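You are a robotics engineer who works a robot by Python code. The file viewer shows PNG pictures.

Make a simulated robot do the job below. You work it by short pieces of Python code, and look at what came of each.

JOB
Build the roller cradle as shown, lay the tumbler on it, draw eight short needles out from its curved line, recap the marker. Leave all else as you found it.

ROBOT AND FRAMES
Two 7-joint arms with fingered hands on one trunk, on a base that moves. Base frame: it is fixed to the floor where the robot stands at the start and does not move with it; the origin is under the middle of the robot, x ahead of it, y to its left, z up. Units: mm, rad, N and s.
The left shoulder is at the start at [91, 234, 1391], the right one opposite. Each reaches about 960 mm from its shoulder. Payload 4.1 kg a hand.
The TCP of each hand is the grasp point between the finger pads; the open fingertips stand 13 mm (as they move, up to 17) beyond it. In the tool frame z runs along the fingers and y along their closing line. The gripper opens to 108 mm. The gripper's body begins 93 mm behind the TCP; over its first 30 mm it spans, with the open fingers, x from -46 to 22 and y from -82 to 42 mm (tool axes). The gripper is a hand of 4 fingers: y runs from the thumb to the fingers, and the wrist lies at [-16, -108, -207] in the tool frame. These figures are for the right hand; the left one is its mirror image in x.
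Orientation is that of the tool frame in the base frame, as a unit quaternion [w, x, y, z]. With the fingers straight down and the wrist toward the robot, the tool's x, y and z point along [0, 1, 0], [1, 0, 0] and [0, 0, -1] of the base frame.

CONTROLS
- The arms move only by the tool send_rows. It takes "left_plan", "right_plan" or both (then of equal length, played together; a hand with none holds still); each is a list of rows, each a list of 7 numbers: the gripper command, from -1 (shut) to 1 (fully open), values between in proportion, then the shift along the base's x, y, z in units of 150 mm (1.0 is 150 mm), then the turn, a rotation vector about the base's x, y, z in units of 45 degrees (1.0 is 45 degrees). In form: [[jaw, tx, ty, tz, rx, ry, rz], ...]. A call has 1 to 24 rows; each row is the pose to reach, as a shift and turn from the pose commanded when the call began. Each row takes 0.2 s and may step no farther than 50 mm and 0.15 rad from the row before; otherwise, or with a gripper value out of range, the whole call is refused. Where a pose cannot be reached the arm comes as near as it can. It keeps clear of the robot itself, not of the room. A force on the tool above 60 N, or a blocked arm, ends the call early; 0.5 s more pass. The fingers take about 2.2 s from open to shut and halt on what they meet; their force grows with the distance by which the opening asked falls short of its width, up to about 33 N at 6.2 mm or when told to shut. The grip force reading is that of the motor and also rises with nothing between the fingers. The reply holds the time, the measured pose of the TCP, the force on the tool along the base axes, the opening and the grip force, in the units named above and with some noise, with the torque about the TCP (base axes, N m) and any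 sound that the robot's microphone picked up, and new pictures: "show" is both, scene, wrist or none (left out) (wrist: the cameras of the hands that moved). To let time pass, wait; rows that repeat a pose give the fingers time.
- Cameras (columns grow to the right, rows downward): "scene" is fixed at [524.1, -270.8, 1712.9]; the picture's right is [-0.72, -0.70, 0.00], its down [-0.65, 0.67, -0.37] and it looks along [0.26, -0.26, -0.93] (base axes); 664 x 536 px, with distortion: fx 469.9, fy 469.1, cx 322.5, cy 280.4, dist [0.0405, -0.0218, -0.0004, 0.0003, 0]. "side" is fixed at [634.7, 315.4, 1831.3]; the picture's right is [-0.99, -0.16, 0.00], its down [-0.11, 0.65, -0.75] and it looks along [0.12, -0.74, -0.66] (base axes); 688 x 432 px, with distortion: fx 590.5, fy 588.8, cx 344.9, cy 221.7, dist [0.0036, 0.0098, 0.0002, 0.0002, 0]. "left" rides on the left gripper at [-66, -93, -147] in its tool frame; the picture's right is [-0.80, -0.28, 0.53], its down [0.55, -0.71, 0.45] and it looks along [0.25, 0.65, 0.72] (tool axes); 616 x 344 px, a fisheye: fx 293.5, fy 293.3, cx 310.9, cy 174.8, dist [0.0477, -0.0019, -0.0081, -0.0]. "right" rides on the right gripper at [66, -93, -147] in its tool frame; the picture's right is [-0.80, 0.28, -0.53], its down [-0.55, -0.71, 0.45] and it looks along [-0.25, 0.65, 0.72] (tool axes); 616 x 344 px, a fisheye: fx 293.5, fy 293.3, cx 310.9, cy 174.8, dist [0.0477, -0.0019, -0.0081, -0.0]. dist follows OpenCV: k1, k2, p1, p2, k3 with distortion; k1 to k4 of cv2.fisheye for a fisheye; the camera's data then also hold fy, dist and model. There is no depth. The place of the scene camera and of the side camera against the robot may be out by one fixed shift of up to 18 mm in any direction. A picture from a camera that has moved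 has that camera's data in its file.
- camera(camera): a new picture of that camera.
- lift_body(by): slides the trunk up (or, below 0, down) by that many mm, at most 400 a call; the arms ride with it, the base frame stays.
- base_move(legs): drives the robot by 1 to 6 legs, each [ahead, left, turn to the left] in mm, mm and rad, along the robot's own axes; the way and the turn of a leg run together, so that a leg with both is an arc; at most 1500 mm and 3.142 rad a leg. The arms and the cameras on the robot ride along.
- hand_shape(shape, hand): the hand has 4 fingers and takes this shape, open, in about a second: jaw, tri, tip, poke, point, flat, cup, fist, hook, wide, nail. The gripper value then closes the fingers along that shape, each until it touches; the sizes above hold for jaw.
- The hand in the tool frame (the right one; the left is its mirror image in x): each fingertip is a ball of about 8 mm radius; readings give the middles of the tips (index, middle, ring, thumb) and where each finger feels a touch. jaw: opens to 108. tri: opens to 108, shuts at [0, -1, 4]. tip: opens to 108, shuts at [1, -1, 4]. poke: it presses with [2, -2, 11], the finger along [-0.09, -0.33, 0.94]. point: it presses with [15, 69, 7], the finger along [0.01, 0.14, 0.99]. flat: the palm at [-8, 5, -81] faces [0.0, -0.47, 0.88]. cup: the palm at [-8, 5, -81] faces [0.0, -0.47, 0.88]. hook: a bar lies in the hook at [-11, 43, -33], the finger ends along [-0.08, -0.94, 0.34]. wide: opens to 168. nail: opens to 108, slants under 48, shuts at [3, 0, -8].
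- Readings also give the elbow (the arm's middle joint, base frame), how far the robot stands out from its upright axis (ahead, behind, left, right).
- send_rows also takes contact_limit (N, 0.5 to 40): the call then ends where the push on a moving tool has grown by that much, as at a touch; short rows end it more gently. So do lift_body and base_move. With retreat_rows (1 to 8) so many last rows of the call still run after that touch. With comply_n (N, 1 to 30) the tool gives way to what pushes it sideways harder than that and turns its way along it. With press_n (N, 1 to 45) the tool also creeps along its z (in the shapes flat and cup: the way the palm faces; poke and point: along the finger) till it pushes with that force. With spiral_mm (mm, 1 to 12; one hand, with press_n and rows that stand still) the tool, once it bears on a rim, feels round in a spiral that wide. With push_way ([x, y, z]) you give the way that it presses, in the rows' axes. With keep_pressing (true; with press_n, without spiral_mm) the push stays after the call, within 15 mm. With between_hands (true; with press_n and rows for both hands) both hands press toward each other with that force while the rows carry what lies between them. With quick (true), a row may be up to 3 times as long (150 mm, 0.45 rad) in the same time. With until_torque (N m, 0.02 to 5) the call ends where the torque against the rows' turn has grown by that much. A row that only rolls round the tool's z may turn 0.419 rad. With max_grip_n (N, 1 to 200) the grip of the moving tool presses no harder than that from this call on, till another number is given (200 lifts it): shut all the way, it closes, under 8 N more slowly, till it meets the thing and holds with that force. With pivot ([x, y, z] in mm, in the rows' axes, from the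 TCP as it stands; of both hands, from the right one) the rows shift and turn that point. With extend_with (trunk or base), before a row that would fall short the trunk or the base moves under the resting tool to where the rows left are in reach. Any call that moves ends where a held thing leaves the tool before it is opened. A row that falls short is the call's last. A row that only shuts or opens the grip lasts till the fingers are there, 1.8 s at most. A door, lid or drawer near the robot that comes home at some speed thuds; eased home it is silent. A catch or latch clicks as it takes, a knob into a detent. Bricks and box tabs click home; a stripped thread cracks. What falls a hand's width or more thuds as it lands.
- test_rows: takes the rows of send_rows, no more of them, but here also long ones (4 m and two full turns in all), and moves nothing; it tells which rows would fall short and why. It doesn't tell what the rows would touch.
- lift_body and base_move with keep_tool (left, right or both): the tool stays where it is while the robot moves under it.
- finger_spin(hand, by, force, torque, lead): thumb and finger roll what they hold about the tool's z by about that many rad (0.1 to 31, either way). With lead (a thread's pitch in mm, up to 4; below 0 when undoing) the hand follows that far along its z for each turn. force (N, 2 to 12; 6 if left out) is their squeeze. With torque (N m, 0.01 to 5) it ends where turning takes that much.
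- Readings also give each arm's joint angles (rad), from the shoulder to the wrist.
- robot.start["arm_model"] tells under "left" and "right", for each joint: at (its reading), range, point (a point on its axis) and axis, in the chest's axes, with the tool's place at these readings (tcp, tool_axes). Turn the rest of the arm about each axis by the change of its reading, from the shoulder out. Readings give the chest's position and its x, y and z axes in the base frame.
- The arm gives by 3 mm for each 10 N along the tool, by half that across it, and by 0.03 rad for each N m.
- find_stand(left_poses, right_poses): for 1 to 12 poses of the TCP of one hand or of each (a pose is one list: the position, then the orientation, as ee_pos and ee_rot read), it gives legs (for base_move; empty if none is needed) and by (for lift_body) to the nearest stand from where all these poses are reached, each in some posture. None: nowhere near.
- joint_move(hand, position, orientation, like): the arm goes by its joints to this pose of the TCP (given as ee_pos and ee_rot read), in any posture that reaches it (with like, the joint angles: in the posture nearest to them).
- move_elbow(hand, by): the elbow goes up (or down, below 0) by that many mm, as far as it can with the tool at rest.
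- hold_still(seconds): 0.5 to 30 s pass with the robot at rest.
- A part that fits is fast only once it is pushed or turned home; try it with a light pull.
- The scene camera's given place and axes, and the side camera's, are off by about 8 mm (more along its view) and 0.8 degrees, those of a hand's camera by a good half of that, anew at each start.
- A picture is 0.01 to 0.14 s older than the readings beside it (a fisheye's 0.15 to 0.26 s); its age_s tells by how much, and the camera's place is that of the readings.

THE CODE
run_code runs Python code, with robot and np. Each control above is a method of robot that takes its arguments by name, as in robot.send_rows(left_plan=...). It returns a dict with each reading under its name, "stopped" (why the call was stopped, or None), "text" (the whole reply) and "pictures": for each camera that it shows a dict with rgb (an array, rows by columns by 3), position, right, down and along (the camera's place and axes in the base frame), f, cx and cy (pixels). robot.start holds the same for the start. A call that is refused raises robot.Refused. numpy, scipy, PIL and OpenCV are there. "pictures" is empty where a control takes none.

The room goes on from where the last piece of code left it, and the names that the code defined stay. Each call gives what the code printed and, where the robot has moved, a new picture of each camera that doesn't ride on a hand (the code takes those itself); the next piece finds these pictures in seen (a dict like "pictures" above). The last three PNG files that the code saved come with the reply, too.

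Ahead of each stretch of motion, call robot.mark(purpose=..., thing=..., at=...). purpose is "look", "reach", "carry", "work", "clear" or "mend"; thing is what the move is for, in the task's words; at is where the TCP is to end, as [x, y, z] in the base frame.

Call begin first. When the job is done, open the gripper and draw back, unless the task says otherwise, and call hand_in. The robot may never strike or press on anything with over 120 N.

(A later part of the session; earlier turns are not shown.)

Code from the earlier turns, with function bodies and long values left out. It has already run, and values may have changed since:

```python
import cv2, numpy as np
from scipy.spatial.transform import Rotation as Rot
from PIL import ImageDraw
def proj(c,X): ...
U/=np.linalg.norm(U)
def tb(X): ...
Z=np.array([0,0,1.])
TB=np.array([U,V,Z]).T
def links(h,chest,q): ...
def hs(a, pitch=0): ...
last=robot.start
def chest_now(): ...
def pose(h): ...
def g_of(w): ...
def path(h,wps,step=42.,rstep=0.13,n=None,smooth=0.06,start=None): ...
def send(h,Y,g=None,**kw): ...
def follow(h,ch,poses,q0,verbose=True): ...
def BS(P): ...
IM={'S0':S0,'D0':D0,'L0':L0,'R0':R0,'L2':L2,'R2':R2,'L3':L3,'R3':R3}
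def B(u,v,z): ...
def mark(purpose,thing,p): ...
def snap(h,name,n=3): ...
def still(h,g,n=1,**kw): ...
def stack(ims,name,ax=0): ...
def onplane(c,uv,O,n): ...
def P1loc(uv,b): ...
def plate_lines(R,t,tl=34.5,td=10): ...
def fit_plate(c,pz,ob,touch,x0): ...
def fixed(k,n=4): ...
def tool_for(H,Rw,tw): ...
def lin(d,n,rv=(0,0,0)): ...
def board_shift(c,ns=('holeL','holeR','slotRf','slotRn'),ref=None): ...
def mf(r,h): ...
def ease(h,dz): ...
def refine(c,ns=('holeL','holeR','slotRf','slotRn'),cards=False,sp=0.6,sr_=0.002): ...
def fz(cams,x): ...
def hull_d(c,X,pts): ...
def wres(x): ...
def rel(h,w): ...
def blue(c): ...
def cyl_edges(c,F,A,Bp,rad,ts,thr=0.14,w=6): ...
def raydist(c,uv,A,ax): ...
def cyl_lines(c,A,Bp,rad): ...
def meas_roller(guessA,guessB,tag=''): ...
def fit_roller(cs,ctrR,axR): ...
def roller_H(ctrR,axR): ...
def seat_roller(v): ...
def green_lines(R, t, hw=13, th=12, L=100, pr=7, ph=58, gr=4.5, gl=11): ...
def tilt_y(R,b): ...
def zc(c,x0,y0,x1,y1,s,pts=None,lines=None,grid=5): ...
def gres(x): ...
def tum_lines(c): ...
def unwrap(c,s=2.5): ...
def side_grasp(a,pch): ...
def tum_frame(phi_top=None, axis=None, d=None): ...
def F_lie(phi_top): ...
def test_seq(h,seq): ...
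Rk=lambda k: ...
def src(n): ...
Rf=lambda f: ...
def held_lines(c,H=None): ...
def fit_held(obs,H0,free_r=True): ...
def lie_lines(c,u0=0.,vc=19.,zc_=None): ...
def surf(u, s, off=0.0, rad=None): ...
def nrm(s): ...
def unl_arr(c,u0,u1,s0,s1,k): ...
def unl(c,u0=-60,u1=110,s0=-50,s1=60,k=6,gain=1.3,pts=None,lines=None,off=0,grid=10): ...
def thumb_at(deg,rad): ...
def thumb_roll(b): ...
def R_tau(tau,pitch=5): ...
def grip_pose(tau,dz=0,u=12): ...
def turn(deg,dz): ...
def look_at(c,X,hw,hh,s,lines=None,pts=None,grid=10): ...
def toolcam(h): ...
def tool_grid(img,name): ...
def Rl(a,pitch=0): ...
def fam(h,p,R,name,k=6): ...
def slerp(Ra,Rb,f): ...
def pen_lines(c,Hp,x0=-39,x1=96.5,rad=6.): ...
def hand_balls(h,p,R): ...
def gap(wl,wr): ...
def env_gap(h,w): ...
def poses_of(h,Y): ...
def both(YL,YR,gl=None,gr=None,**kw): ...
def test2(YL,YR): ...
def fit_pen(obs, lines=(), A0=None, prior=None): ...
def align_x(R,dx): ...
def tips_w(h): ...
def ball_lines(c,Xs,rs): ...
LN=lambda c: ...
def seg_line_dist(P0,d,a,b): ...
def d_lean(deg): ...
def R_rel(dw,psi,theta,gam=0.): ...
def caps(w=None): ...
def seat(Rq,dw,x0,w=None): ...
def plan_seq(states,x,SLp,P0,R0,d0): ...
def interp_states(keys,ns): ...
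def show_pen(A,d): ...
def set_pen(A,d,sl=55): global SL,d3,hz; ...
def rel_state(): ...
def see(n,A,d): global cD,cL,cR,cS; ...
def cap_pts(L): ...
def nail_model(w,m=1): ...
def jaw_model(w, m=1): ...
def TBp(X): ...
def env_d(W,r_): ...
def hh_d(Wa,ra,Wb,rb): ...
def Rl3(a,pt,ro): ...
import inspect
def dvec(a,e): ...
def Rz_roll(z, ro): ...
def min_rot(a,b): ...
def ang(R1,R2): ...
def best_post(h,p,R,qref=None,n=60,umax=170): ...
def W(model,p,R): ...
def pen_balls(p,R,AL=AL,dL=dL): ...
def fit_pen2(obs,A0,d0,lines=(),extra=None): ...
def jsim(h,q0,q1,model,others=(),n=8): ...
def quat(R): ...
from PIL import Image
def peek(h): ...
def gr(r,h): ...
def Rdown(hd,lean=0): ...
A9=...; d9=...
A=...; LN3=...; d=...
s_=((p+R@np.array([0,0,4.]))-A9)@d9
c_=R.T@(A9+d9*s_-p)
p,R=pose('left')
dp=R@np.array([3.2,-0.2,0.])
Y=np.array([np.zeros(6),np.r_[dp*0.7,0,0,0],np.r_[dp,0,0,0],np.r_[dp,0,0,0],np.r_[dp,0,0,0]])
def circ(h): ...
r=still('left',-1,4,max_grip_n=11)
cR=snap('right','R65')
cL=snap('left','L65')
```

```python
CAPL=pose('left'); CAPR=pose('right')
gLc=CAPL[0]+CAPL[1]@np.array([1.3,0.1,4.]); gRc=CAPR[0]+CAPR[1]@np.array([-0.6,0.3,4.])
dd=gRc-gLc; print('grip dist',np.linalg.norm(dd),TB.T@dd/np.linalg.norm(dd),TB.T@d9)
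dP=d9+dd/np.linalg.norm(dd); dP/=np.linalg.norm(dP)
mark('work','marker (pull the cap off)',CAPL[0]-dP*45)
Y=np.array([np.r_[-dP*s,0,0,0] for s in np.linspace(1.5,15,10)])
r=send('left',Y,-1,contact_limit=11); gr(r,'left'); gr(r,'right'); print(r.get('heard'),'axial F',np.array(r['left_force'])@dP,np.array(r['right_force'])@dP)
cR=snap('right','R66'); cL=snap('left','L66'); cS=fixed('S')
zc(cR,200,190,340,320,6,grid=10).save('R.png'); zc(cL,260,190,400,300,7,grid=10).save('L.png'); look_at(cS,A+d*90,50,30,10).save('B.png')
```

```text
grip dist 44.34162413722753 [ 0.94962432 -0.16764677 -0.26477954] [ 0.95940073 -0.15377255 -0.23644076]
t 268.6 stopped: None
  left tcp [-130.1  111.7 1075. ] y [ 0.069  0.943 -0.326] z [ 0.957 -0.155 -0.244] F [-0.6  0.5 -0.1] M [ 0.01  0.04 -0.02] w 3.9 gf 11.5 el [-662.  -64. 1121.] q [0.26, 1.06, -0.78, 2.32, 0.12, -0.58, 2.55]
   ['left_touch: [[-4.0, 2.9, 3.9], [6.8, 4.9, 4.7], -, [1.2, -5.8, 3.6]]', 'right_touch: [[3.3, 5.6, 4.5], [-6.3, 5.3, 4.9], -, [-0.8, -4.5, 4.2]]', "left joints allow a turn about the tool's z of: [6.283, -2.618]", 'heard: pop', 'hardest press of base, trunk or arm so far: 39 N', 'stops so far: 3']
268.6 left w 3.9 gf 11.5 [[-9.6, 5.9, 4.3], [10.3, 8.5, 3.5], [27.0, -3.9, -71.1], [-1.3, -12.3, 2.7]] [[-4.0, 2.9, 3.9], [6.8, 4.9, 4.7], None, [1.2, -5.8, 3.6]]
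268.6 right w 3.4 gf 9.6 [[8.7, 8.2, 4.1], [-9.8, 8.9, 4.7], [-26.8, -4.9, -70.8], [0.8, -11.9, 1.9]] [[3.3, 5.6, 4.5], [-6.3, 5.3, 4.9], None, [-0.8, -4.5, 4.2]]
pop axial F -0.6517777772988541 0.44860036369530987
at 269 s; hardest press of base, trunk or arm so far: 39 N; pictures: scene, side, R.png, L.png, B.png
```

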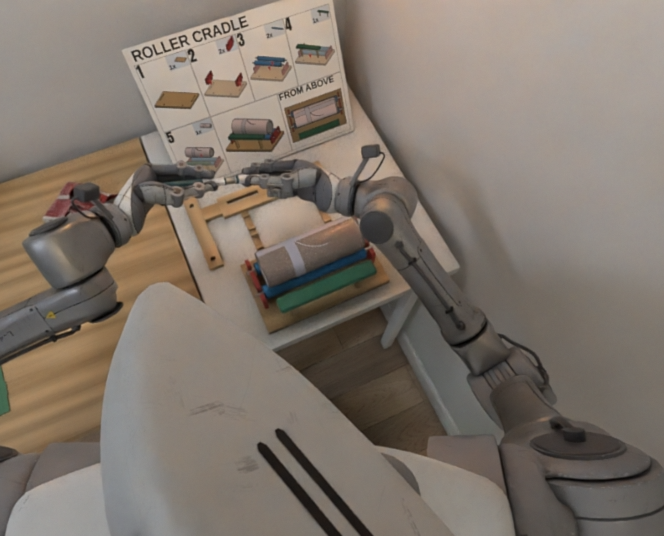

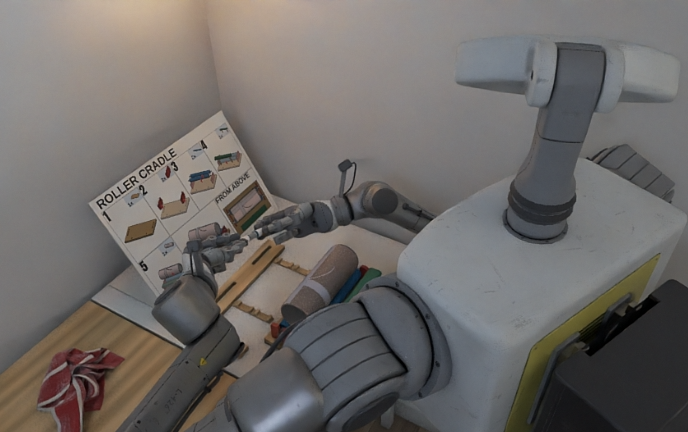

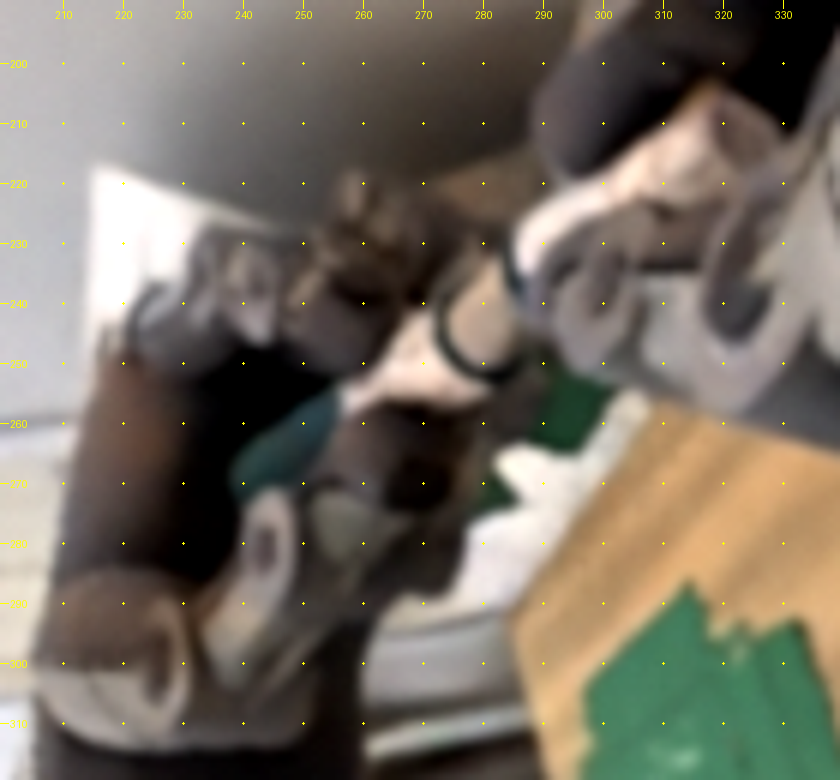

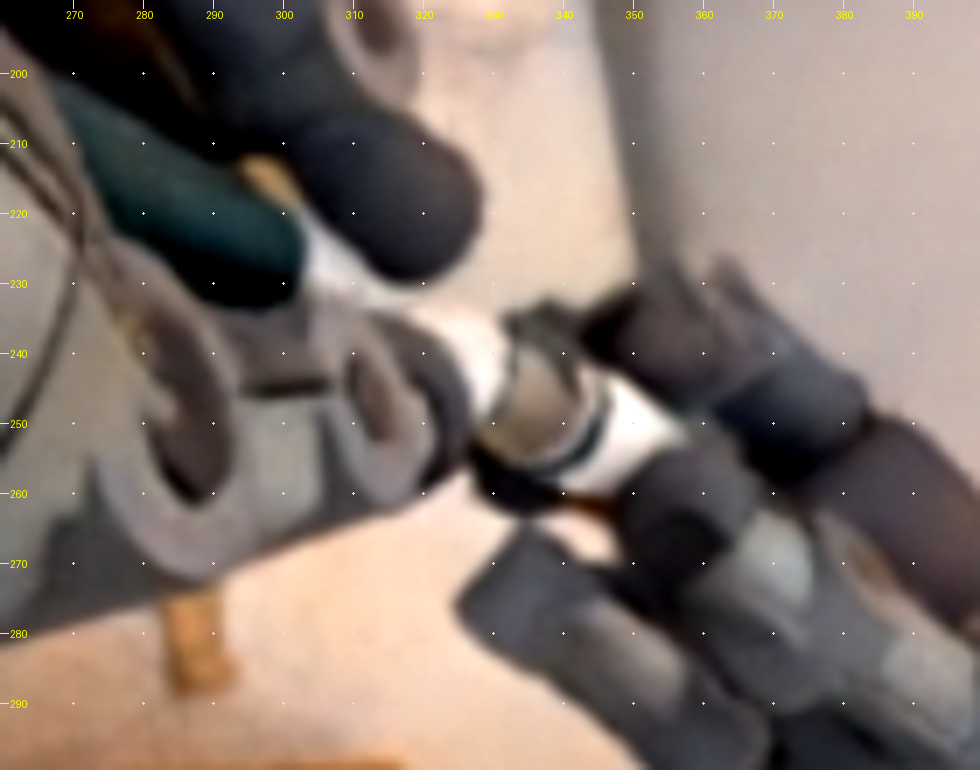

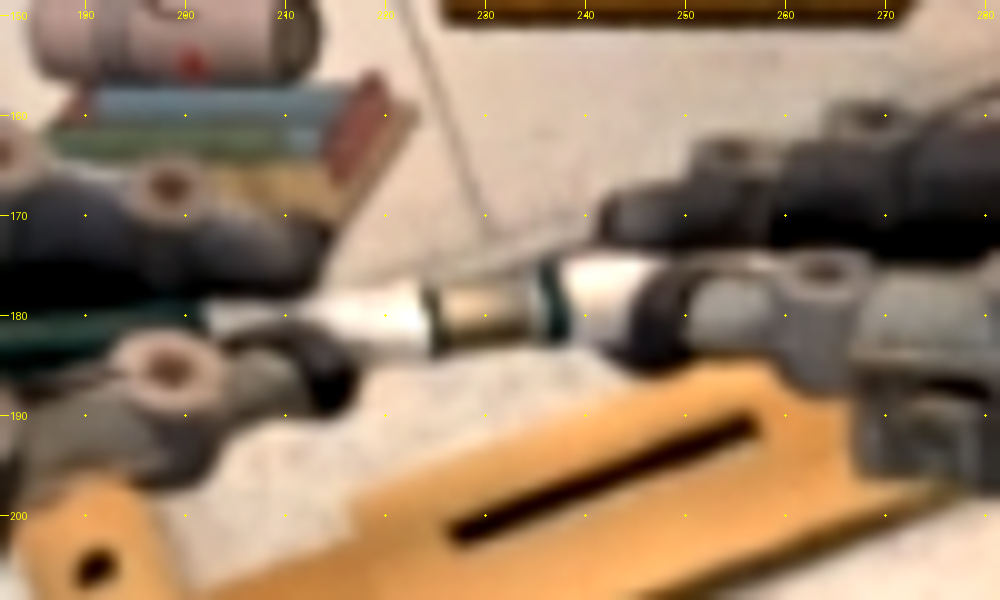

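```python
Y=np.array([np.r_[-dP*s,0,0,0] for s in (3,9,17,24,28)])
r=send('left',Y,-1); gr(r,'left'); gr(r,'right')
OUTL=pose('left'); OUTR=pose('right')
cR=snap('right','R67',5); cL=snap('left','L67',5); cS=fixed('S'); cD=fixed('D'); REF67=(cL,cR,cS,cD)
zc(cR,230,200,330,290,10,grid=5).save('R.png'); zc(cL,295,205,395,295,10,grid=5).save('L.png'); stack([look_at(cS,A+d*85,30,20,14,grid=5),look_at(cD,A+d*85,30,20,14,grid=5)],'B.png',1)
```

```text
t 270.1 stopped: None
  left tcp [-155.7  116.1 1082.3] y [ 0.069  0.943 -0.326] z [ 0.957 -0.155 -0.244] F [-0.   0.1  0. ] M [0.01 0.   0.  ] w 3.6 gf 10.8 el [-684.  -74. 1143.] q [0.22, 1.14, -0.73, 2.33, 0.15, -0.52, 2.56]
   ['left_touch: [[-3.1, 2.5, 3.6], [5.6, 3.6, 5.4], -, [1.3, -6.1, 2.7]]', 'right_touch: [[3.9, 6.5, 4.1], [-5.5, 5.1, 5.1], -, [-0.8, -5.4, 4.4]]', "left joints allow a turn about the tool's z of: [6.283, -2.618]", 'hardest press of base, trunk or arm so far: 39 N', 'stops so far: 3']
270.1 left w 3.6 gf 10.8 [[-9.6, 5.9, 4.3], [10.3, 8.5, 3.5], [27.0, -3.9, -71.1], [-1.3, -12.3, 2.7]] [[-3.1, 2.5, 3.6], [5.6, 3.6, 5.4], None, [1.3, -6.1, 2.7]]
270.1 right w 4.1 gf 10.7 [[8.7, 8.2, 4.1], [-9.4, 9.1, 5.2], [-26.8, -4.9, -70.8], [0.8, -11.9, 1.9]] [[3.9, 6.5, 4.1], [-5.5, 5.1, 5.1], None, [-0.8, -5.4, 4.4]]
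at 270 s; hardest press of base, trunk or arm so far: 39 N; pictures: scene, side, R.png, L.png, B.png
```

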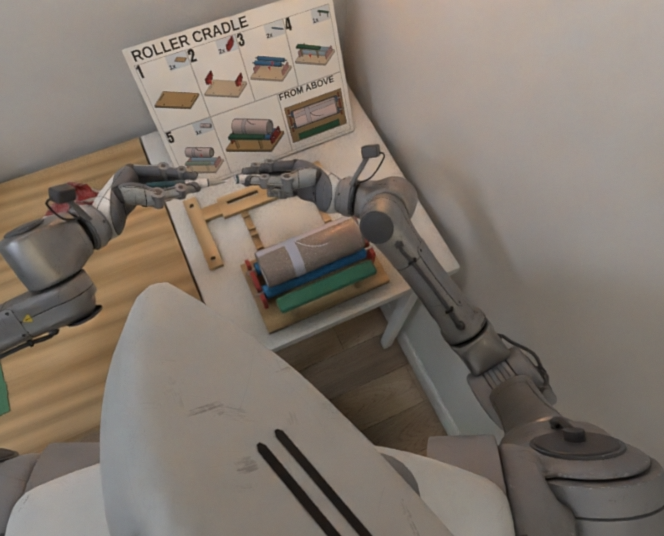

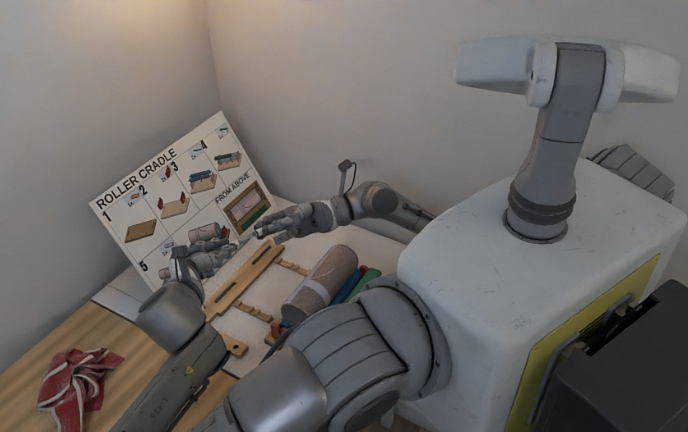

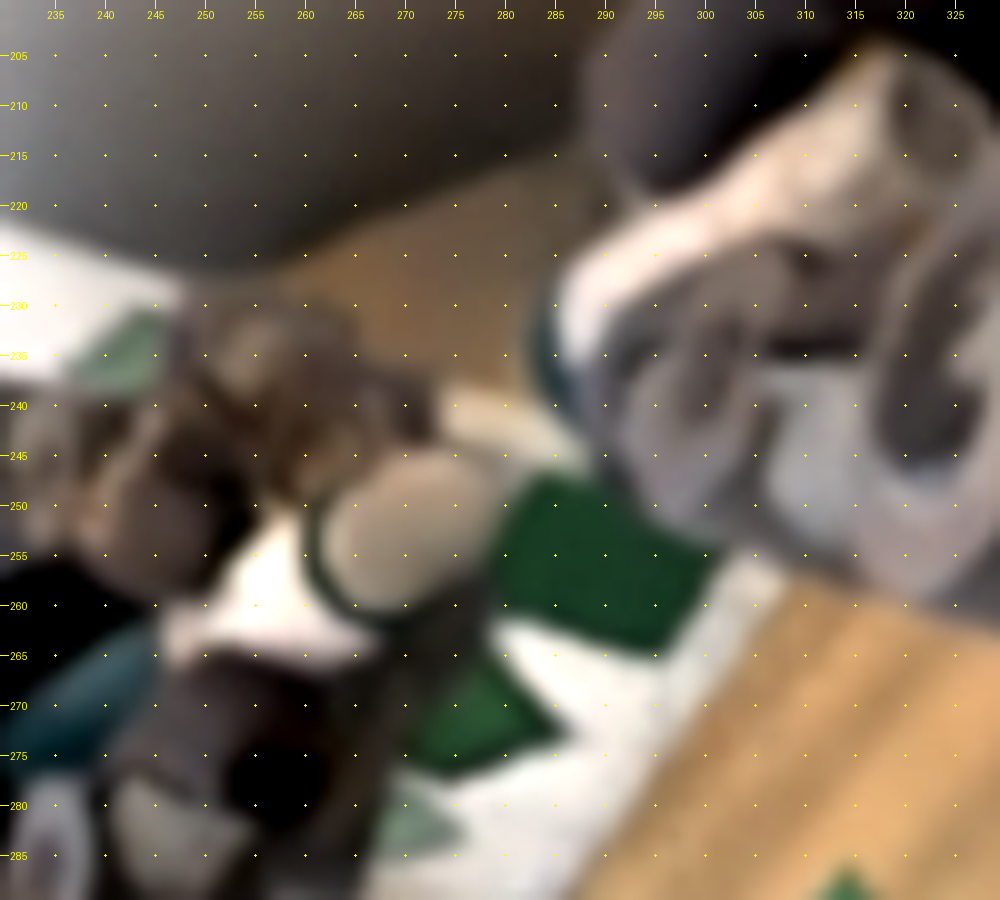

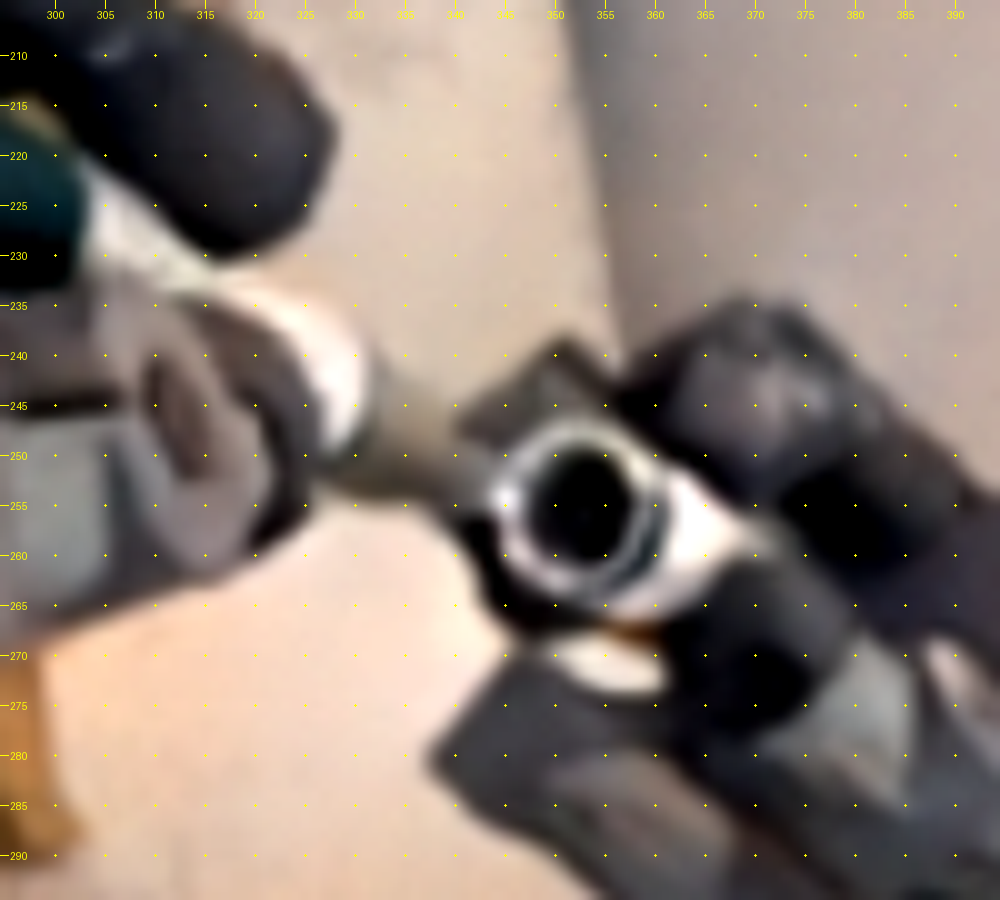

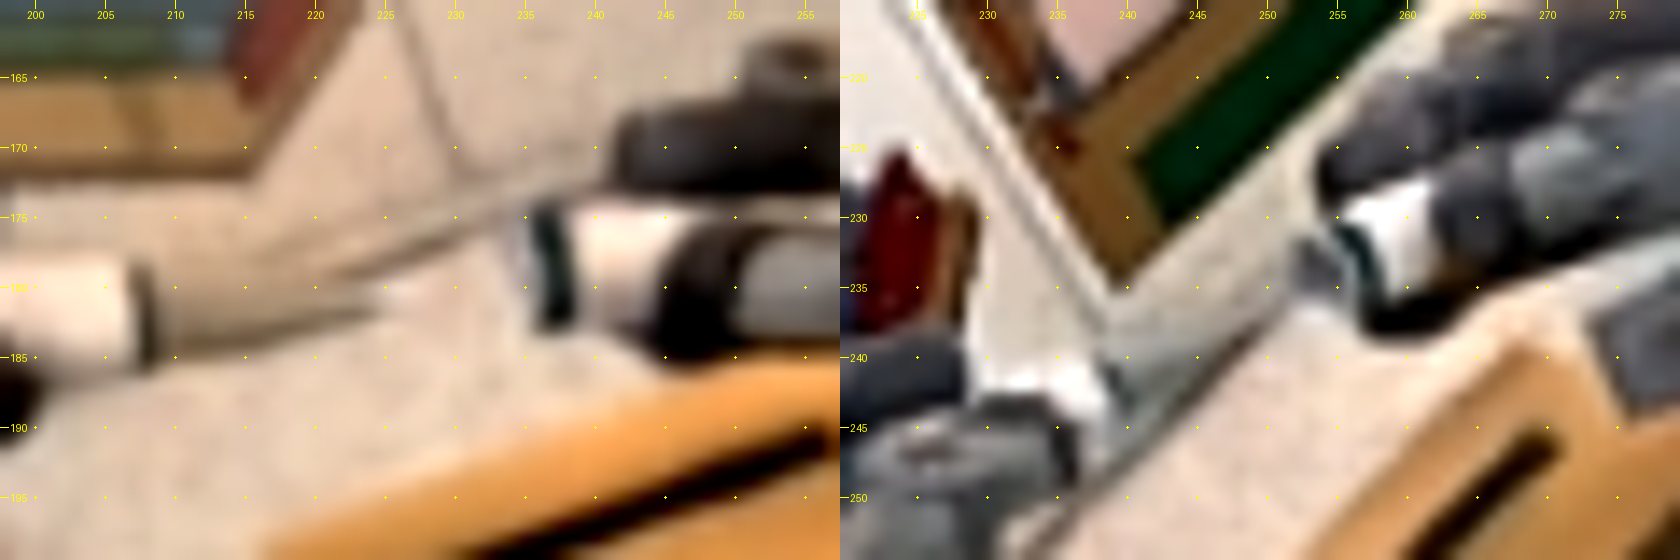

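```python
ch=chest_now(); qL=np.array(last['left_joint angles']); qR=np.array(last['right_joint angles'])
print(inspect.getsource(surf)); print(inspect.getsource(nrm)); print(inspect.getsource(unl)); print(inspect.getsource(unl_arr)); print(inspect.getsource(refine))
NIB=np.array([1.3,0.1,56.])
def Rdraw(hd,tilt): # pen pointing down, top leaning toward robot by tilt
    return Rot.from_rotvec(U*np.radians(tilt)).as_matrix()@Rdown(hd)
for hd in (25,40,55):
    RD=Rdraw(hd,12); print(hd,(TB.T@RD[:,2]).round(2))
    follow('left',ch,[('hover',surf(8,6,25)-RD@NIB,RD),('a',surf(-15,-5,0)-RD@NIB,RD),('b',surf(40,22,0)-RD@NIB,RD)],qL)
RD=Rdraw(40,12); wlD=[W(jaw_model(5,-1),surf(u,s,o)-RD@NIB,RD) for u,s,o in ((40,22,0),(40,0,0),(30,5,30))]
def arm_balls(h,q):
    L=links(h,ch,q); a,b=B(*L['el']),B(*L['fore']); t=np.linspace(0,1,12)[:,None]; return a+(b-a)*t,np.linspace(65,48,12)
def hsr(a,p,ro): return hs(a,p)@Rot.from_rotvec([0,0,np.radians(ro)]).as_matrix()
for P_,a,p,ro in [((135,-20,1020),-35,15,40),((140,30,1030),-35,0,35),((130,0,1000),-40,0,30),((145,60,1040),-30,0,35),((120,-30,1000),-45,0,30)]:
    Rp=hsr(a,p,ro); print('park',P_,a,p,ro); q=follow('right',ch,[('',B(*P_),Rp)],qR); wr=W(jaw_model(5),B(*P_),Rp)
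    print('     env',np.round(env_d(*wr)),'to left',[round(hh_d(*wr,*w)) for w in wlD],[round(hh_d(*arm_balls('right',q),*w)) for w in wlD])
```

```text
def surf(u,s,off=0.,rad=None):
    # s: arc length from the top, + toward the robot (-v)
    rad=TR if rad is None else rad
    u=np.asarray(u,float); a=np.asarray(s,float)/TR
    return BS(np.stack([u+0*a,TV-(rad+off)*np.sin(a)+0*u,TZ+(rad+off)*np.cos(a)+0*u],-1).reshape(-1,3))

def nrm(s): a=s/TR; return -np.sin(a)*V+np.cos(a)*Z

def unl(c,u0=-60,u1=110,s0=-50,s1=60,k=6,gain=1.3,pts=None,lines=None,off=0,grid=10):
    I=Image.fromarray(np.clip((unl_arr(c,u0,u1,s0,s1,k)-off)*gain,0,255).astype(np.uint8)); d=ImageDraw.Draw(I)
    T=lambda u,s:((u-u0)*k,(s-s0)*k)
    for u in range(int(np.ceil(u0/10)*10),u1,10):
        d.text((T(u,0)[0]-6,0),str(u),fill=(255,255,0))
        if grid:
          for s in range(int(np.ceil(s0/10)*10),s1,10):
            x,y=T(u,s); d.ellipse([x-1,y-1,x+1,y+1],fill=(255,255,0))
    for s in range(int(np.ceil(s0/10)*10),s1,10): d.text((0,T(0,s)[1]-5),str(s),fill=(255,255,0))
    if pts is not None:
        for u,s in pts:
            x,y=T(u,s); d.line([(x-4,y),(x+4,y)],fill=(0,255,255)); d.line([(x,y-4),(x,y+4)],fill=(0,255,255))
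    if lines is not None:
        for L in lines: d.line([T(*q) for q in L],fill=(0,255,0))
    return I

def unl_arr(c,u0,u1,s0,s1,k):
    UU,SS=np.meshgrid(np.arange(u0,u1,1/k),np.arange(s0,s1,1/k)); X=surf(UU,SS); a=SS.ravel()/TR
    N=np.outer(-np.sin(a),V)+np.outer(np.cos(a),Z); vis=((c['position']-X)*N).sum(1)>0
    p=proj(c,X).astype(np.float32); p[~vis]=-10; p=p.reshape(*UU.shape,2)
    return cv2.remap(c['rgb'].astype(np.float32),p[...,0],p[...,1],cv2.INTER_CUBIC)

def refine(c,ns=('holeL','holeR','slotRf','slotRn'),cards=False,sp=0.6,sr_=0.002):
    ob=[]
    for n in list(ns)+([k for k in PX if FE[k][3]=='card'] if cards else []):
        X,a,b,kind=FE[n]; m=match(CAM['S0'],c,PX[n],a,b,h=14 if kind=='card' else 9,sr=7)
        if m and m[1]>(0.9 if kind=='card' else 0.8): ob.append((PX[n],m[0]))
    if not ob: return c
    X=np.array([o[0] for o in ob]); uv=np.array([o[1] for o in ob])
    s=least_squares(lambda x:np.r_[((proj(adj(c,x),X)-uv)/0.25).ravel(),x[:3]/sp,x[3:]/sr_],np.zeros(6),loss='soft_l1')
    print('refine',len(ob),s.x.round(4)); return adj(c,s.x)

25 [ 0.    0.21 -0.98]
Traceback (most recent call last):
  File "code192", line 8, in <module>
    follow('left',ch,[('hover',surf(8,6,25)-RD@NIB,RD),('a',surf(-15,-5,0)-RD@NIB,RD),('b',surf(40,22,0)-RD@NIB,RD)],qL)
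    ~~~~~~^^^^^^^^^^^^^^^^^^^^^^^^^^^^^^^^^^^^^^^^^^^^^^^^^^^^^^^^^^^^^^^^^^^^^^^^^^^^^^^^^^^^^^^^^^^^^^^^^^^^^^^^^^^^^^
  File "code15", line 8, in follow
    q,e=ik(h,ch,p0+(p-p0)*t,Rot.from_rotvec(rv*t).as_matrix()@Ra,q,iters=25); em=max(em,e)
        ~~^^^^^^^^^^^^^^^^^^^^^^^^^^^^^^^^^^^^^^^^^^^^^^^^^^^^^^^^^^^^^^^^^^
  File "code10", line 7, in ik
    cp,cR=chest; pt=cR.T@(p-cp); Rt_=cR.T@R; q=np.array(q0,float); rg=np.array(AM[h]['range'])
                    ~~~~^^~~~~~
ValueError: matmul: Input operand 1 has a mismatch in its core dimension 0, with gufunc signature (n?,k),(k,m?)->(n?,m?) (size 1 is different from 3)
at 270 s; hardest press of base, trunk or arm so far: 39 N; pictures: none, as the robot has not moved
```

```python
sp_=lambda u,s,o=0.: surf(u,s,o)[0]
for hd in (25,40,55):
    RD=Rdraw(hd,12); print(hd,(TB.T@RD[:,2]).round(2))
    follow('left',ch,[('hover',sp_(8,6,25)-RD@NIB,RD),('a',sp_(-15,-5,0)-RD@NIB,RD),('b',sp_(40,22,0)-RD@NIB,RD)],qL)
RD=Rdraw(40,12); wlD=[W(jaw_model(5,-1),sp_(u,s,o)-RD@NIB,RD) for u,s,o in ((40,22,0),(40,0,0),(30,5,30))]
def arm_balls(h,q):
    L=links(h,ch,q); a,b=B(*L['el']),B(*L['fore']); t=np.linspace(0,1,12)[:,None]; return a+(b-a)*t,np.linspace(65,48,12)
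def hsr(a,p,ro): return hs(a,p)@Rot.from_rotvec([0,0,np.radians(ro)]).as_matrix()
for P_,a,p,ro in [((135,-20,1020),-35,15,40),((140,30,1030),-35,0,35),((130,0,1000),-40,0,30),((145,60,1040),-30,0,35),((120,-30,1000),-45,0,30)]:
    Rp=hsr(a,p,ro); print('park',P_,a,p,ro); q=follow('right',ch,[('',B(*P_),Rp)],qR); wr=W(jaw_model(5),B(*P_),Rp)
    print('     env',np.round(env_d(*wr)),'to left',[round(hh_d(*wr,*w)) for w in wlD],[round(hh_d(*arm_balls('right',q),*w)) for w in wlD])
```

```text
25 [ 0.    0.21 -0.98]
  hover 0.1 0.0 [ 1.16  0.42 -1.58  2.22  0.32 -1.92  1.89] el [-317.   76. 1177.] fore [ -91. -164. 1139.] wr [ -51. -136. 1183.]
  a 0.0 0.0 [ 1.12  0.49 -1.64  2.22  0.25 -1.86  1.89] el [-347.   80. 1171.] fore [-114. -149. 1115.] wr [ -74. -121. 1159.]
  b 0.1 0.1 [ 1.14  0.32 -1.62  2.09  0.29 -1.88  1.9 ] el [-288.   60. 1160.] fore [ -59. -174. 1109.] wr [ -19. -147. 1153.]
40 [ 0.    0.21 -0.98]
  hover 0.1 0.0 [ 1.2   0.5  -1.62  2.26  0.3  -1.71  1.71] el [-341.   90. 1201.] fore [-113. -143. 1142.] wr [ -73. -118. 1187.]
  a 0.0 0.0 [ 1.15  0.57 -1.67  2.26  0.22 -1.64  1.7 ] el [-372.   92. 1193.] fore [-136. -128. 1118.] wr [ -96. -103. 1163.]
  b 0.1 0.1 [ 1.18  0.4  -1.65  2.14  0.27 -1.68  1.72] el [-311.   76. 1181.] fore [ -81. -153. 1112.] wr [ -41. -129. 1157.]
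55 [ 0.    0.21 -0.98]
  hover 0.1 0.0 [ 1.25  0.59 -1.67  2.28  0.31 -1.47  1.53] el [-363.  102. 1231.] fore [-130. -118. 1147.] wr [ -89.  -95. 1192.]
  a 0.0 0.0 [ 1.2   0.65 -1.71  2.27  0.23 -1.41  1.52] el [-394.  102. 1220.] fore [-153. -104. 1122.] wr [-112.  -80. 1168.]
  b 0.1 0.1 [ 1.23  0.48 -1.69  2.16  0.28 -1.46  1.54] el [-331.   90. 1207.] fore [ -99. -129. 1117.] wr [ -57. -106. 1162.]
park (135, -20, 1020) -35 15 40
   0.0 0.0 [-0.03  0.36 -0.34  2.4   0.25 -1.26  2.17] el [ 147. -512.  948.] fore [ 101. -232. 1120.] wr [ 165. -225. 1129.]
     env [ 80. 102. 180.  87.] to left [41, 48, 58] [33, 47, 44]
park (140, 30, 1030) -35 0 35
   0.0 0.0 [-0.04  0.21 -0.25  2.24  0.34 -0.92  1.99] el [  97. -492.  933.] fore [ 114. -197. 1084.] wr [ 179. -196. 1079.]
     env [ 78. 119. 173.  73.] to left [49, 46, 59] [19, 30, 41]
park (130, 0, 1000) -40 0 30
   0.0 0.0 [-0.14  0.27 -0.26  2.23  0.48 -0.76  1.8 ] el [ 101. -538.  939.] fore [ 121. -228. 1053.] wr [ 185. -224. 1040.]
     env [ 49.  87. 143.  67.] to left [36, 40, 54] [47, 62, 75]
park (145, 60, 1040) -30 0 35
   0.0 0.0 [ 0.03  0.12 -0.25  2.18  0.19 -0.95  2.04] el [  75. -454.  930.] fore [  99. -165. 1091.] wr [ 164. -168. 1089.]
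     env [ 93. 128. 183.  82.] to left [54, 53, 64] [-4, 1, 15]
park (120, -30, 1000) -45 0 30
   0.0 0.0 [-0.19  0.37 -0.26  2.29  0.61 -0.74  1.74] el [ 125. -571.  952.] fore [ 132. -256. 1056.] wr [ 194. -248. 1040.]
     env [ 57.  76. 143.  57.] to left [34, 48, 56] [72, 88, 98]
at 270 s; hardest press of base, trunk or arm so far: 39 N; pictures: none, as the robot has not moved
```

```python
RD=Rdraw(70,12)
follow('left',ch,[('hover',sp_(8,6,25)-RD@NIB,RD),('a',sp_(-15,-5,0)-RD@NIB,RD),('b',sp_(40,22,0)-RD@NIB,RD)],qL)
wlD=[W(jaw_model(5,-1),sp_(u,s,o)-RD@NIB,RD) for u,s,o in ((40,22,0),(40,0,0),(30,5,30))]
pPark=B(142,-10,1010); RPark=hsr(-38,3,32)
q=follow('right',ch,[('park',pPark,RPark)],qR); wr=W(jaw_model(5),pPark,RPark)
print('env',np.round(env_d(*wr)),'to left',[round(hh_d(*wr,*w)) for w in wlD],[round(hh_d(*arm_balls('right',q),*w)) for w in wlD])
pH=sp_(-8,2,24)-RD@NIB; print('hover tcp',tb(pH))
n=16
pR,RR=pose('right'); pL,RL=pose('left')
YR=np.vstack([path('right',[(B(25,45,1048),slerp(RR,RPark,0.5)),(pPark,RPark)],n=n-3)]); YR=np.vstack([YR,np.tile(YR[-1],(3,1))])
YL=np.vstack([np.zeros((2,6)),path('left',[(B(-75,50,1055),slerp(RL,RD,0.7)),(pH+Z*14,slerp(RL,RD,0.97)),(pH,RD)],n=n-2)])
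q1,q2=qL,qR
for (p,R),(p2,R2) in zip(poses_of('left',YL),poses_of('right',YR)):
    wl=W(jaw_model(5,-1),p,R); wr=W(jaw_model(5),p2,R2); nb=(np.array([p+R@NIB]),np.array([2.]))
    q1=follow('left',ch,[('',p,R)],q1,False); q2=follow('right',ch,[('',p2,R2)],q2,False); L2=links('right',ch,q2)
    print(tb(p).round(),tb(p2).round(),'L-R',round(hh_d(*wl,*wr)),round(hh_d(*arm_balls('right',q2),*wl)),'nib',round(hh_d(*nb,*wr)),round(env_d(*nb)[0]),'Renv',np.round(env_d(*wr))[[0,3]],'el',L2['el'].round(),'q6',q2[5].round(2),q1[5].round(2))
print(np.linalg.norm(np.diff(YL[:,3:],axis=0),axis=1).max(),np.linalg.norm(np.diff(YR[:,3:],axis=0),axis=1).max())
t=test2(YL,YR)
```

```text
hover 0.1 0.0 [ 1.34  0.66 -1.74  2.28  0.35 -1.2   1.36] el [-377.  111. 1271.] fore [-142.  -90. 1154.] wr [ -99.  -69. 1198.]
  a 0.0 0.0 [ 1.28  0.72 -1.77  2.27  0.27 -1.15  1.34] el [-407.  110. 1257.] fore [-164.  -76. 1129.] wr [-122.  -54. 1173.]
  b 0.1 0.1 [ 1.31  0.55 -1.75  2.17  0.32 -1.21  1.37] el [-343.  103. 1244.] fore [-110. -100. 1123.] wr [ -67.  -80. 1167.]
  park 0.0 0.0 [-0.13  0.3  -0.25  2.29  0.41 -0.87  1.89] el [ 111. -540.  941.] fore [ 124. -236. 1071.] wr [ 189. -233. 1064.]
env [ 67.  97. 158.  63.] to left [44, 44, 58] [108, 120, 130]
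hover tcp [ -7.64934308   2.13289335 999.42607519]
[-156.  116. 1082.] [ -59.   97. 1057.] L-R 78 247 nib 34 165 Renv [ 74. 125.] el [ 173. -375.  969.] q6 -0.8 -0.52
[-156.  116. 1082.] [ -46.   89. 1055.] L-R 92 260 nib 48 165 Renv [ 69. 120.] el [ 171. -391.  965.] q6 -0.8 -0.52
[-152.  113. 1081.] [ -29.   78. 1054.] L-R 106 270 nib 63 160 Renv [ 66. 114.] el [ 167. -410.  959.] q6 -0.82 -0.52
[-145.  107. 1079.] [ -12.   68. 1052.] L-R 116 275 nib 73 151 Renv [ 64. 109.] el [ 161. -428.  954.] q6 -0.83 -0.52
[-136.  100. 1075.] [   4.   58. 1050.] L-R 122 277 nib 83 139 Renv [ 64. 104.] el [ 154. -444.  950.] q6 -0.86 -0.53
[-126.   92. 1072.] [  21.   48. 1048.] L-R 128 279 nib 94 128 Renv [ 65. 100.] el [ 147. -460.  947.] q6 -0.87 -0.56
[-117.   84. 1069.] [  40.   38. 1043.] L-R 135 281 nib 108 117 Renv [66. 94.] el [ 141. -476.  944.] q6 -0.88 -0.6
[-107.   77. 1066.] [  60.   29. 1037.] L-R 143 282 nib 122 108 Renv [64. 87.] el [ 136. -490.  943.] q6 -0.89 -0.65
[ -98.   69. 1063.] [  80.   19. 1030.] L-R 152 284 nib 138 99 Renv [62. 81.] el [ 130. -504.  942.] q6 -0.89 -0.71
[ -89.   61. 1060.] [  99.   10. 1024.] L-R 162 282 nib 153 91 Renv [62. 75.] el [ 123. -517.  941.] q6 -0.89 -0.78
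[ -78.   53. 1055.] [ 119.    1. 1017.] L-R 169 278 nib 167 83 Renv [62. 69.] el [ 116. -528.  941.] q6 -0.88 -0.86
[ -63.   42. 1047.] [ 135.   -7. 1012.] L-R 168 259 nib 173 72 Renv [65. 65.] el [ 110. -536.  940.] q6 -0.88 -0.95
[ -44.   28. 1036.] [ 142.  -10. 1010.] L-R 149 228 nib 166 58 Renv [67. 63.] el [ 107. -539.  940.] q6 -0.88 -1.04
[ -25.   14. 1022.] [ 142.  -10. 1010.] L-R 122 194 nib 153 44 Renv [67. 63.] el [ 107. -539.  940.] q6 -0.88 -1.13
[ -12.    5. 1007.] [ 142.  -10. 1010.] L-R 101 171 nib 145 29 Renv [67. 63.] el [ 107. -539.  940.] q6 -0.88 -1.18
[ -8.   2. 999.] [ 142.  -10. 1010.] L-R 94 162 nib 144 22 Renv [67. 63.] el [ 107. -539.  940.] q6 -0.88 -1.2
0.16068505962607205 0.07068382655209011
test: every row is in reach
left fingertips at the last pose, as now bent (base frame): [[805.0, -522.0, 993.0], [824.0, -524.0, 997.0], [826.0, -506.0, 1073.0], [813.0, -504.0, 995.0]]
right fingertips at the last pose, as now bent (base frame): [[757.0, -662.0, 1013.0], [754.0, -653.0, 998.0], [675.0, -655.0, 994.0], [750.0, -643.0, 1017.0]]
at 270 s; hardest press of base, trunk or arm so far: 39 N; pictures: scene, side
```

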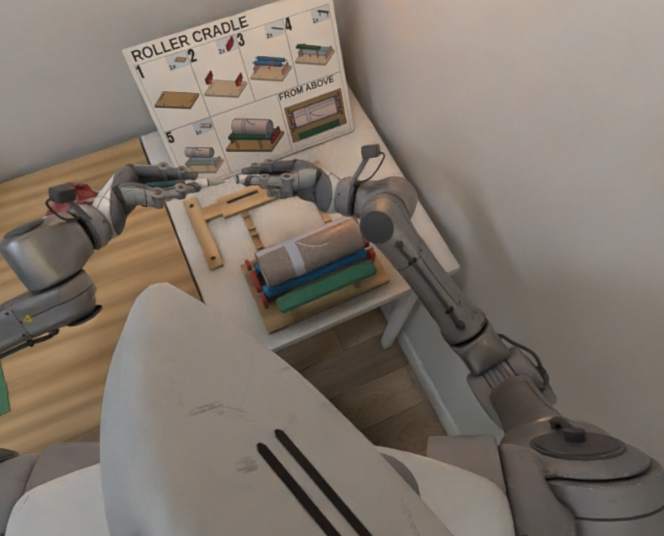

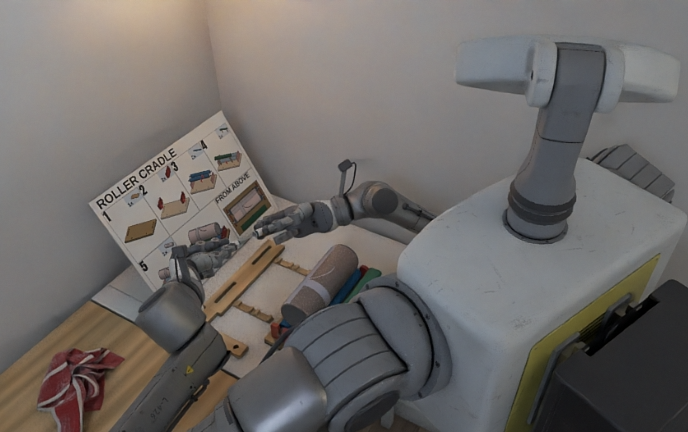

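```python
n=19
YR=np.vstack([path('right',[(B(25,45,1048),slerp(RR,RPark,0.5)),(pPark,RPark)],n=n-4)]); YR=np.vstack([YR,np.tile(YR[-1],(4,1))])
YL=np.vstack([np.zeros((1,6)),path('left',[(B(-75,50,1055),slerp(RL,RD,0.7)),(pH+Z*14,slerp(RL,RD,0.97)),(pH,RD)],n=n-1)])
print(np.linalg.norm(np.diff(YL[:,3:],axis=0),axis=1).max())
mark('carry','marker to the curved line',pH)
r=both(YL,YR,-1,-1); print(r['stands out']); gr(r,'left'); gr(r,'right')
cL=snap('left','L68',5); cR=snap('right','R68',5); cS=fixed('S'); cD=fixed('D')
p,R=pose('left'); X=p+R@NIB
Image.fromarray(cL['rgb'].astype(np.uint8)).resize((1232,688),Image.LANCZOS).save('A.png')
look_at(cL,X,55,42,10,pts=proj(cL,[X]),grid=5).save('L.png')
Image.fromarray(cR['rgb'].astype(np.uint8)).resize((1232,688),Image.LANCZOS).save('R.png')
```

```text
0.12125314315341645
t 275.2 stopped: None
  left tcp [ -8.    1.5 999.4] y [0.941 0.332 0.07 ] z [ 0.002  0.2   -0.98 ] F [ 0.4 -0.4  0.5] M [-0.   -0.02  0.  ] w 2.8 gf 11.4 el [-400.  110. 1266.] q [1.3, 0.72, -1.73, 2.32, 0.32, -1.2, 1.34]
  right tcp [ 143.2   -9.  1009.1] y [ 0.681  0.502 -0.533] z [-0.617  0.785 -0.049] F [ 0.6 -0.5  0.4] M [-0.01 -0.    0.01] w 4.0 gf 9.9 el [ 103. -541.  941.] q [-0.14, 0.29, -0.24, 2.29, 0.42, -0.88, 1.88]
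   ['left_touch: [[-5.5, 3.1, 4.9], [5.5, 5.9, 5.1], -, [0.1, -5.0, 3.1]]', 'right_touch: [[4.3, 6.2, 4.1], [-6.0, 5.2, 4.4], -, [-0.6, -6.4, 3.7]]', "left joints allow a turn about the tool's z of: [1.222, -1.571]", "right joints allow a turn about the tool's z of: [1.571, -6.283]", 'hardest press of base, trunk or arm so far: 39 N', 'stops so far: 3']
[572.0, 289.0, 461.0, 407.0]
275.2 left w 2.8 gf 11.4 [[-9.6, 5.9, 4.3], [10.4, 8.7, 4.7], [27.0, -3.9, -71.1], [-0.8, -9.9, 3.5]] [[-5.5, 3.1, 4.9], [5.5, 5.9, 5.1], None, [0.1, -5.0, 3.1]]
275.2 right w 4.0 gf 9.9 [[8.7, 8.2, 4.1], [-10.1, 8.1, 3.7], [-26.8, -4.9, -70.8], [0.8, -11.9, 1.9]] [[4.3, 6.2, 4.1], [-6.0, 5.2, 4.4], None, [-0.6, -6.4, 3.7]]
at 275 s; hardest press of base, trunk or arm so far: 39 N; pictures: scene, side, A.png, L.png, R.png
```

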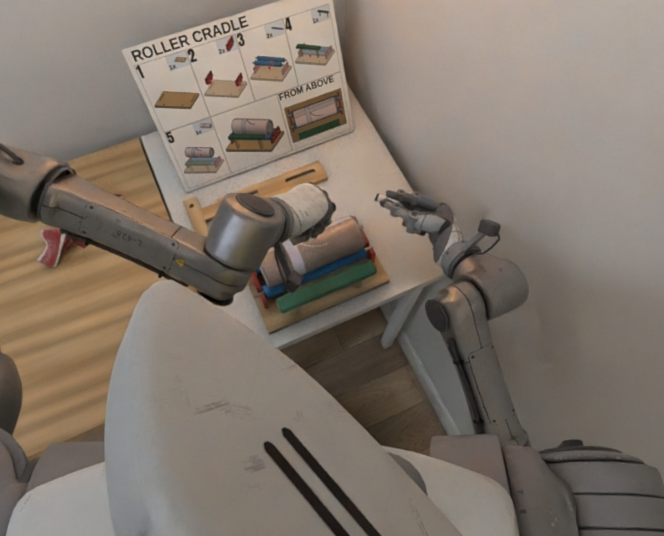

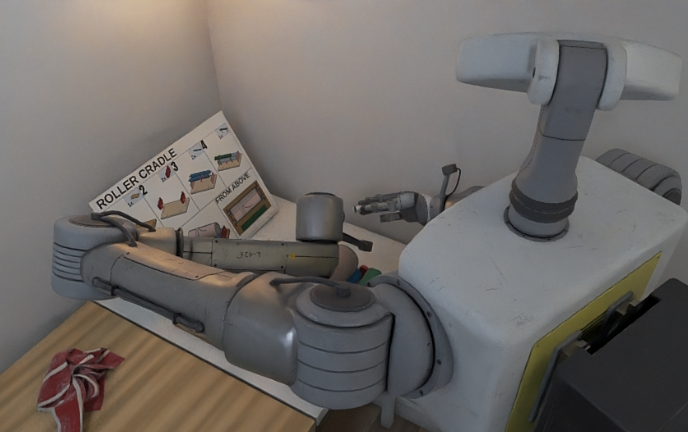

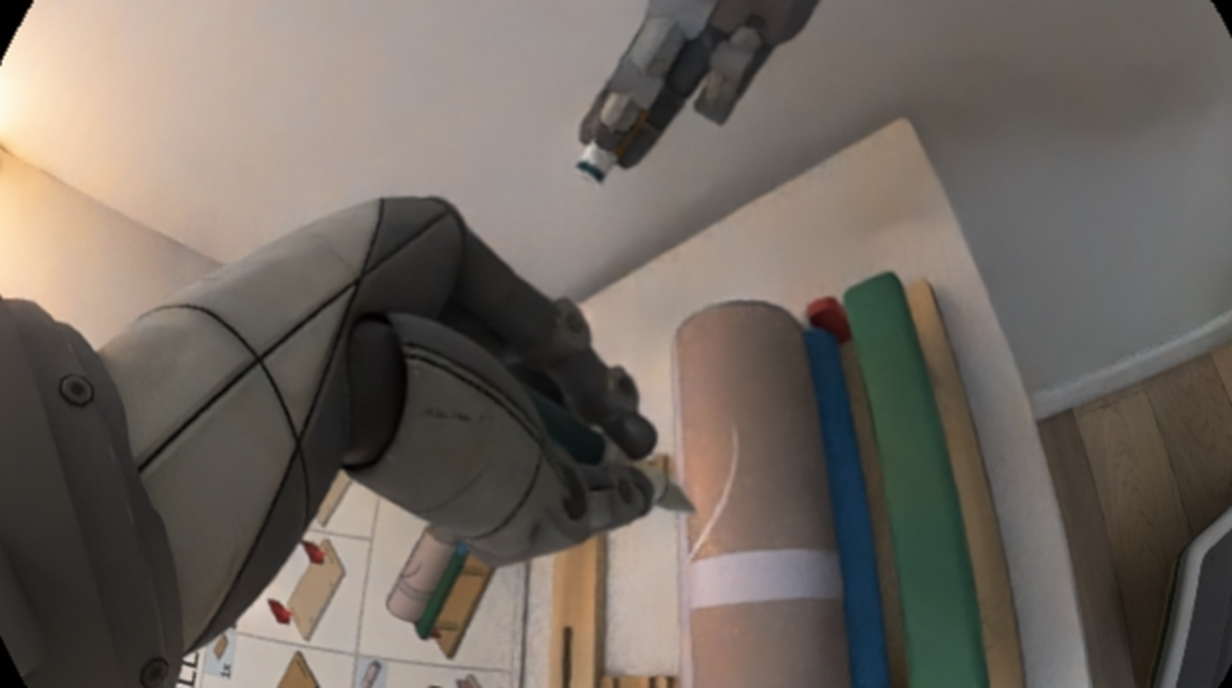

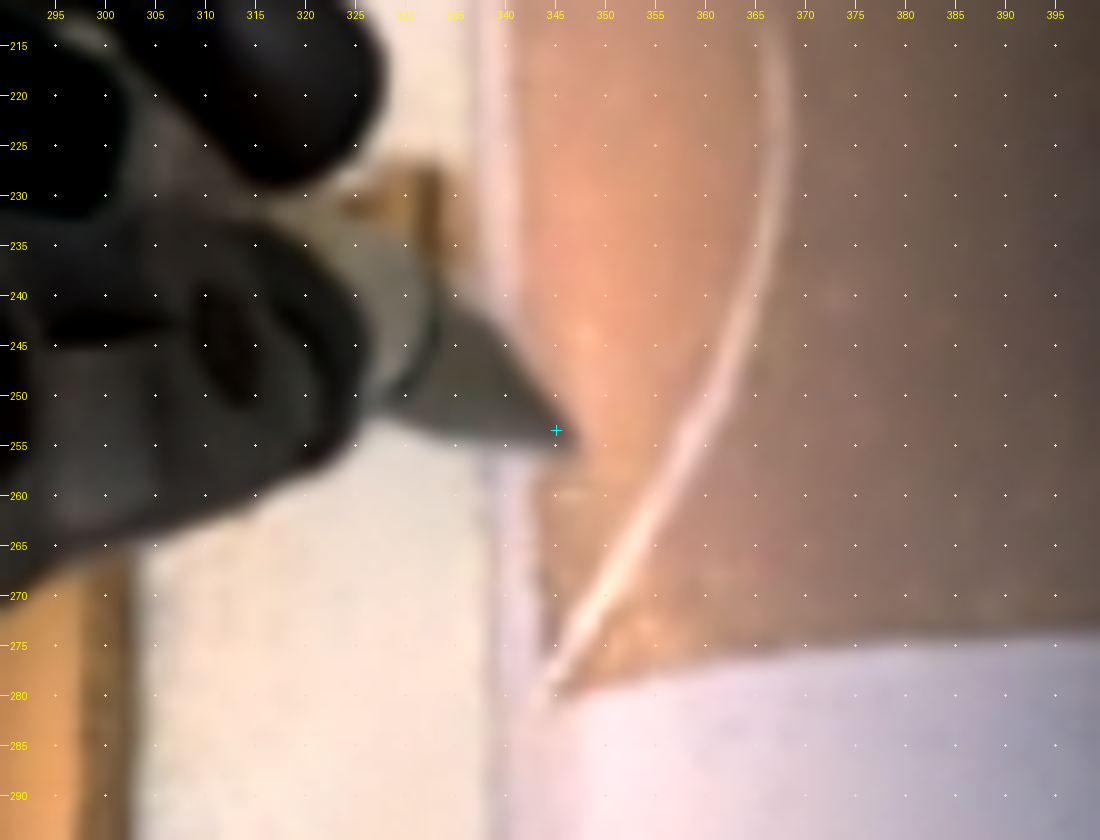

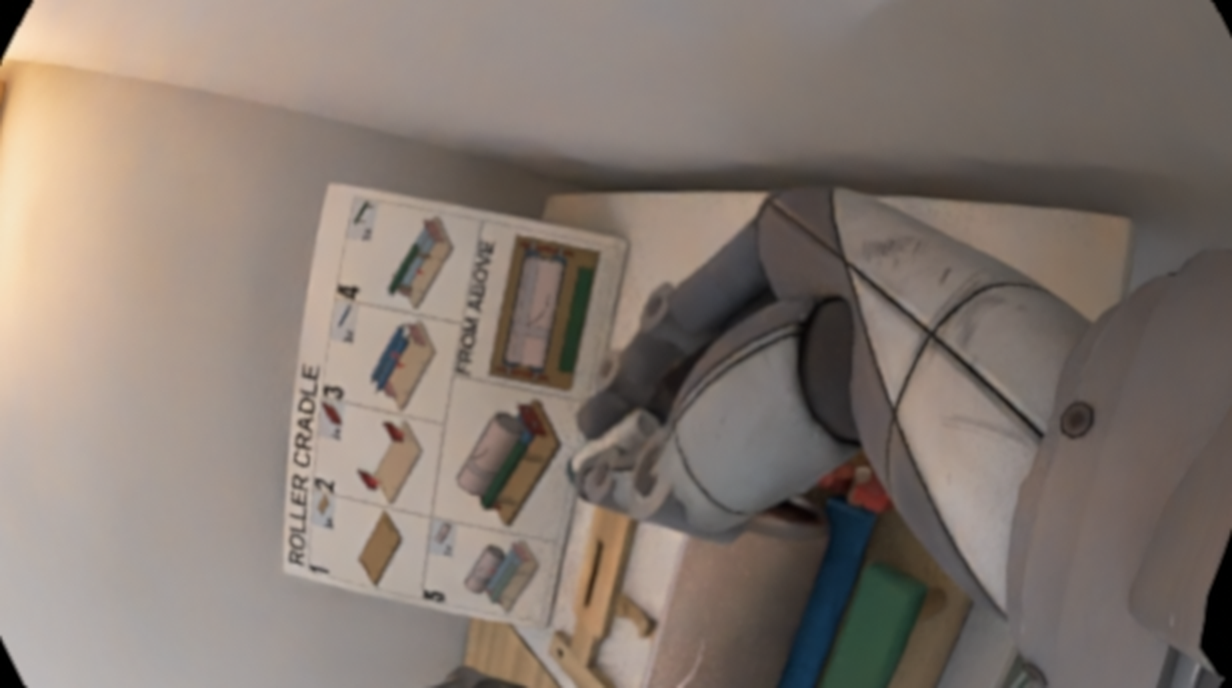

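```python
def crop(n,x0,y0,x1,y1,s):
    a=IM[n]['rgb'][y0:y1,x0:x1].astype(np.float32); a=(a/max(np.percentile(a,70),1))**0.7*150
    I=Image.fromarray(np.clip(a,0,255).astype(np.uint8)).resize(((x1-x0)*s,(y1-y0)*s),Image.BICUBIC); d_=ImageDraw.Draw(I)
    for x in range(x0,x1,10):
        for y in range(y0,y1,10): d_.ellipse([(x-x0+.5)*s-1,(y-y0+.5)*s-1,(x-x0+.5)*s+1,(y-y0+.5)*s+1],fill=(255,255,0))
    d_.text((2,2),n,fill=(0,255,0)); return I
stack([crop(n,260,190,350,270,6) for n in ('L65','L67','L68')],'A.png',1)
stack([crop(n,270,190,340,260,6) for n in ('R59','R65','R67','R68')],'B.png',1)
stack([unl(cL,-50,60,-30,40,8,gain=1.4),unl(REF67[2],-50,60,-30,40,8,gain=1.3)],'C.png',1)
```

```text
at 275 s; hardest press of base, trunk or arm so far: 39 N; pictures: A.png, B.png, C.png
```

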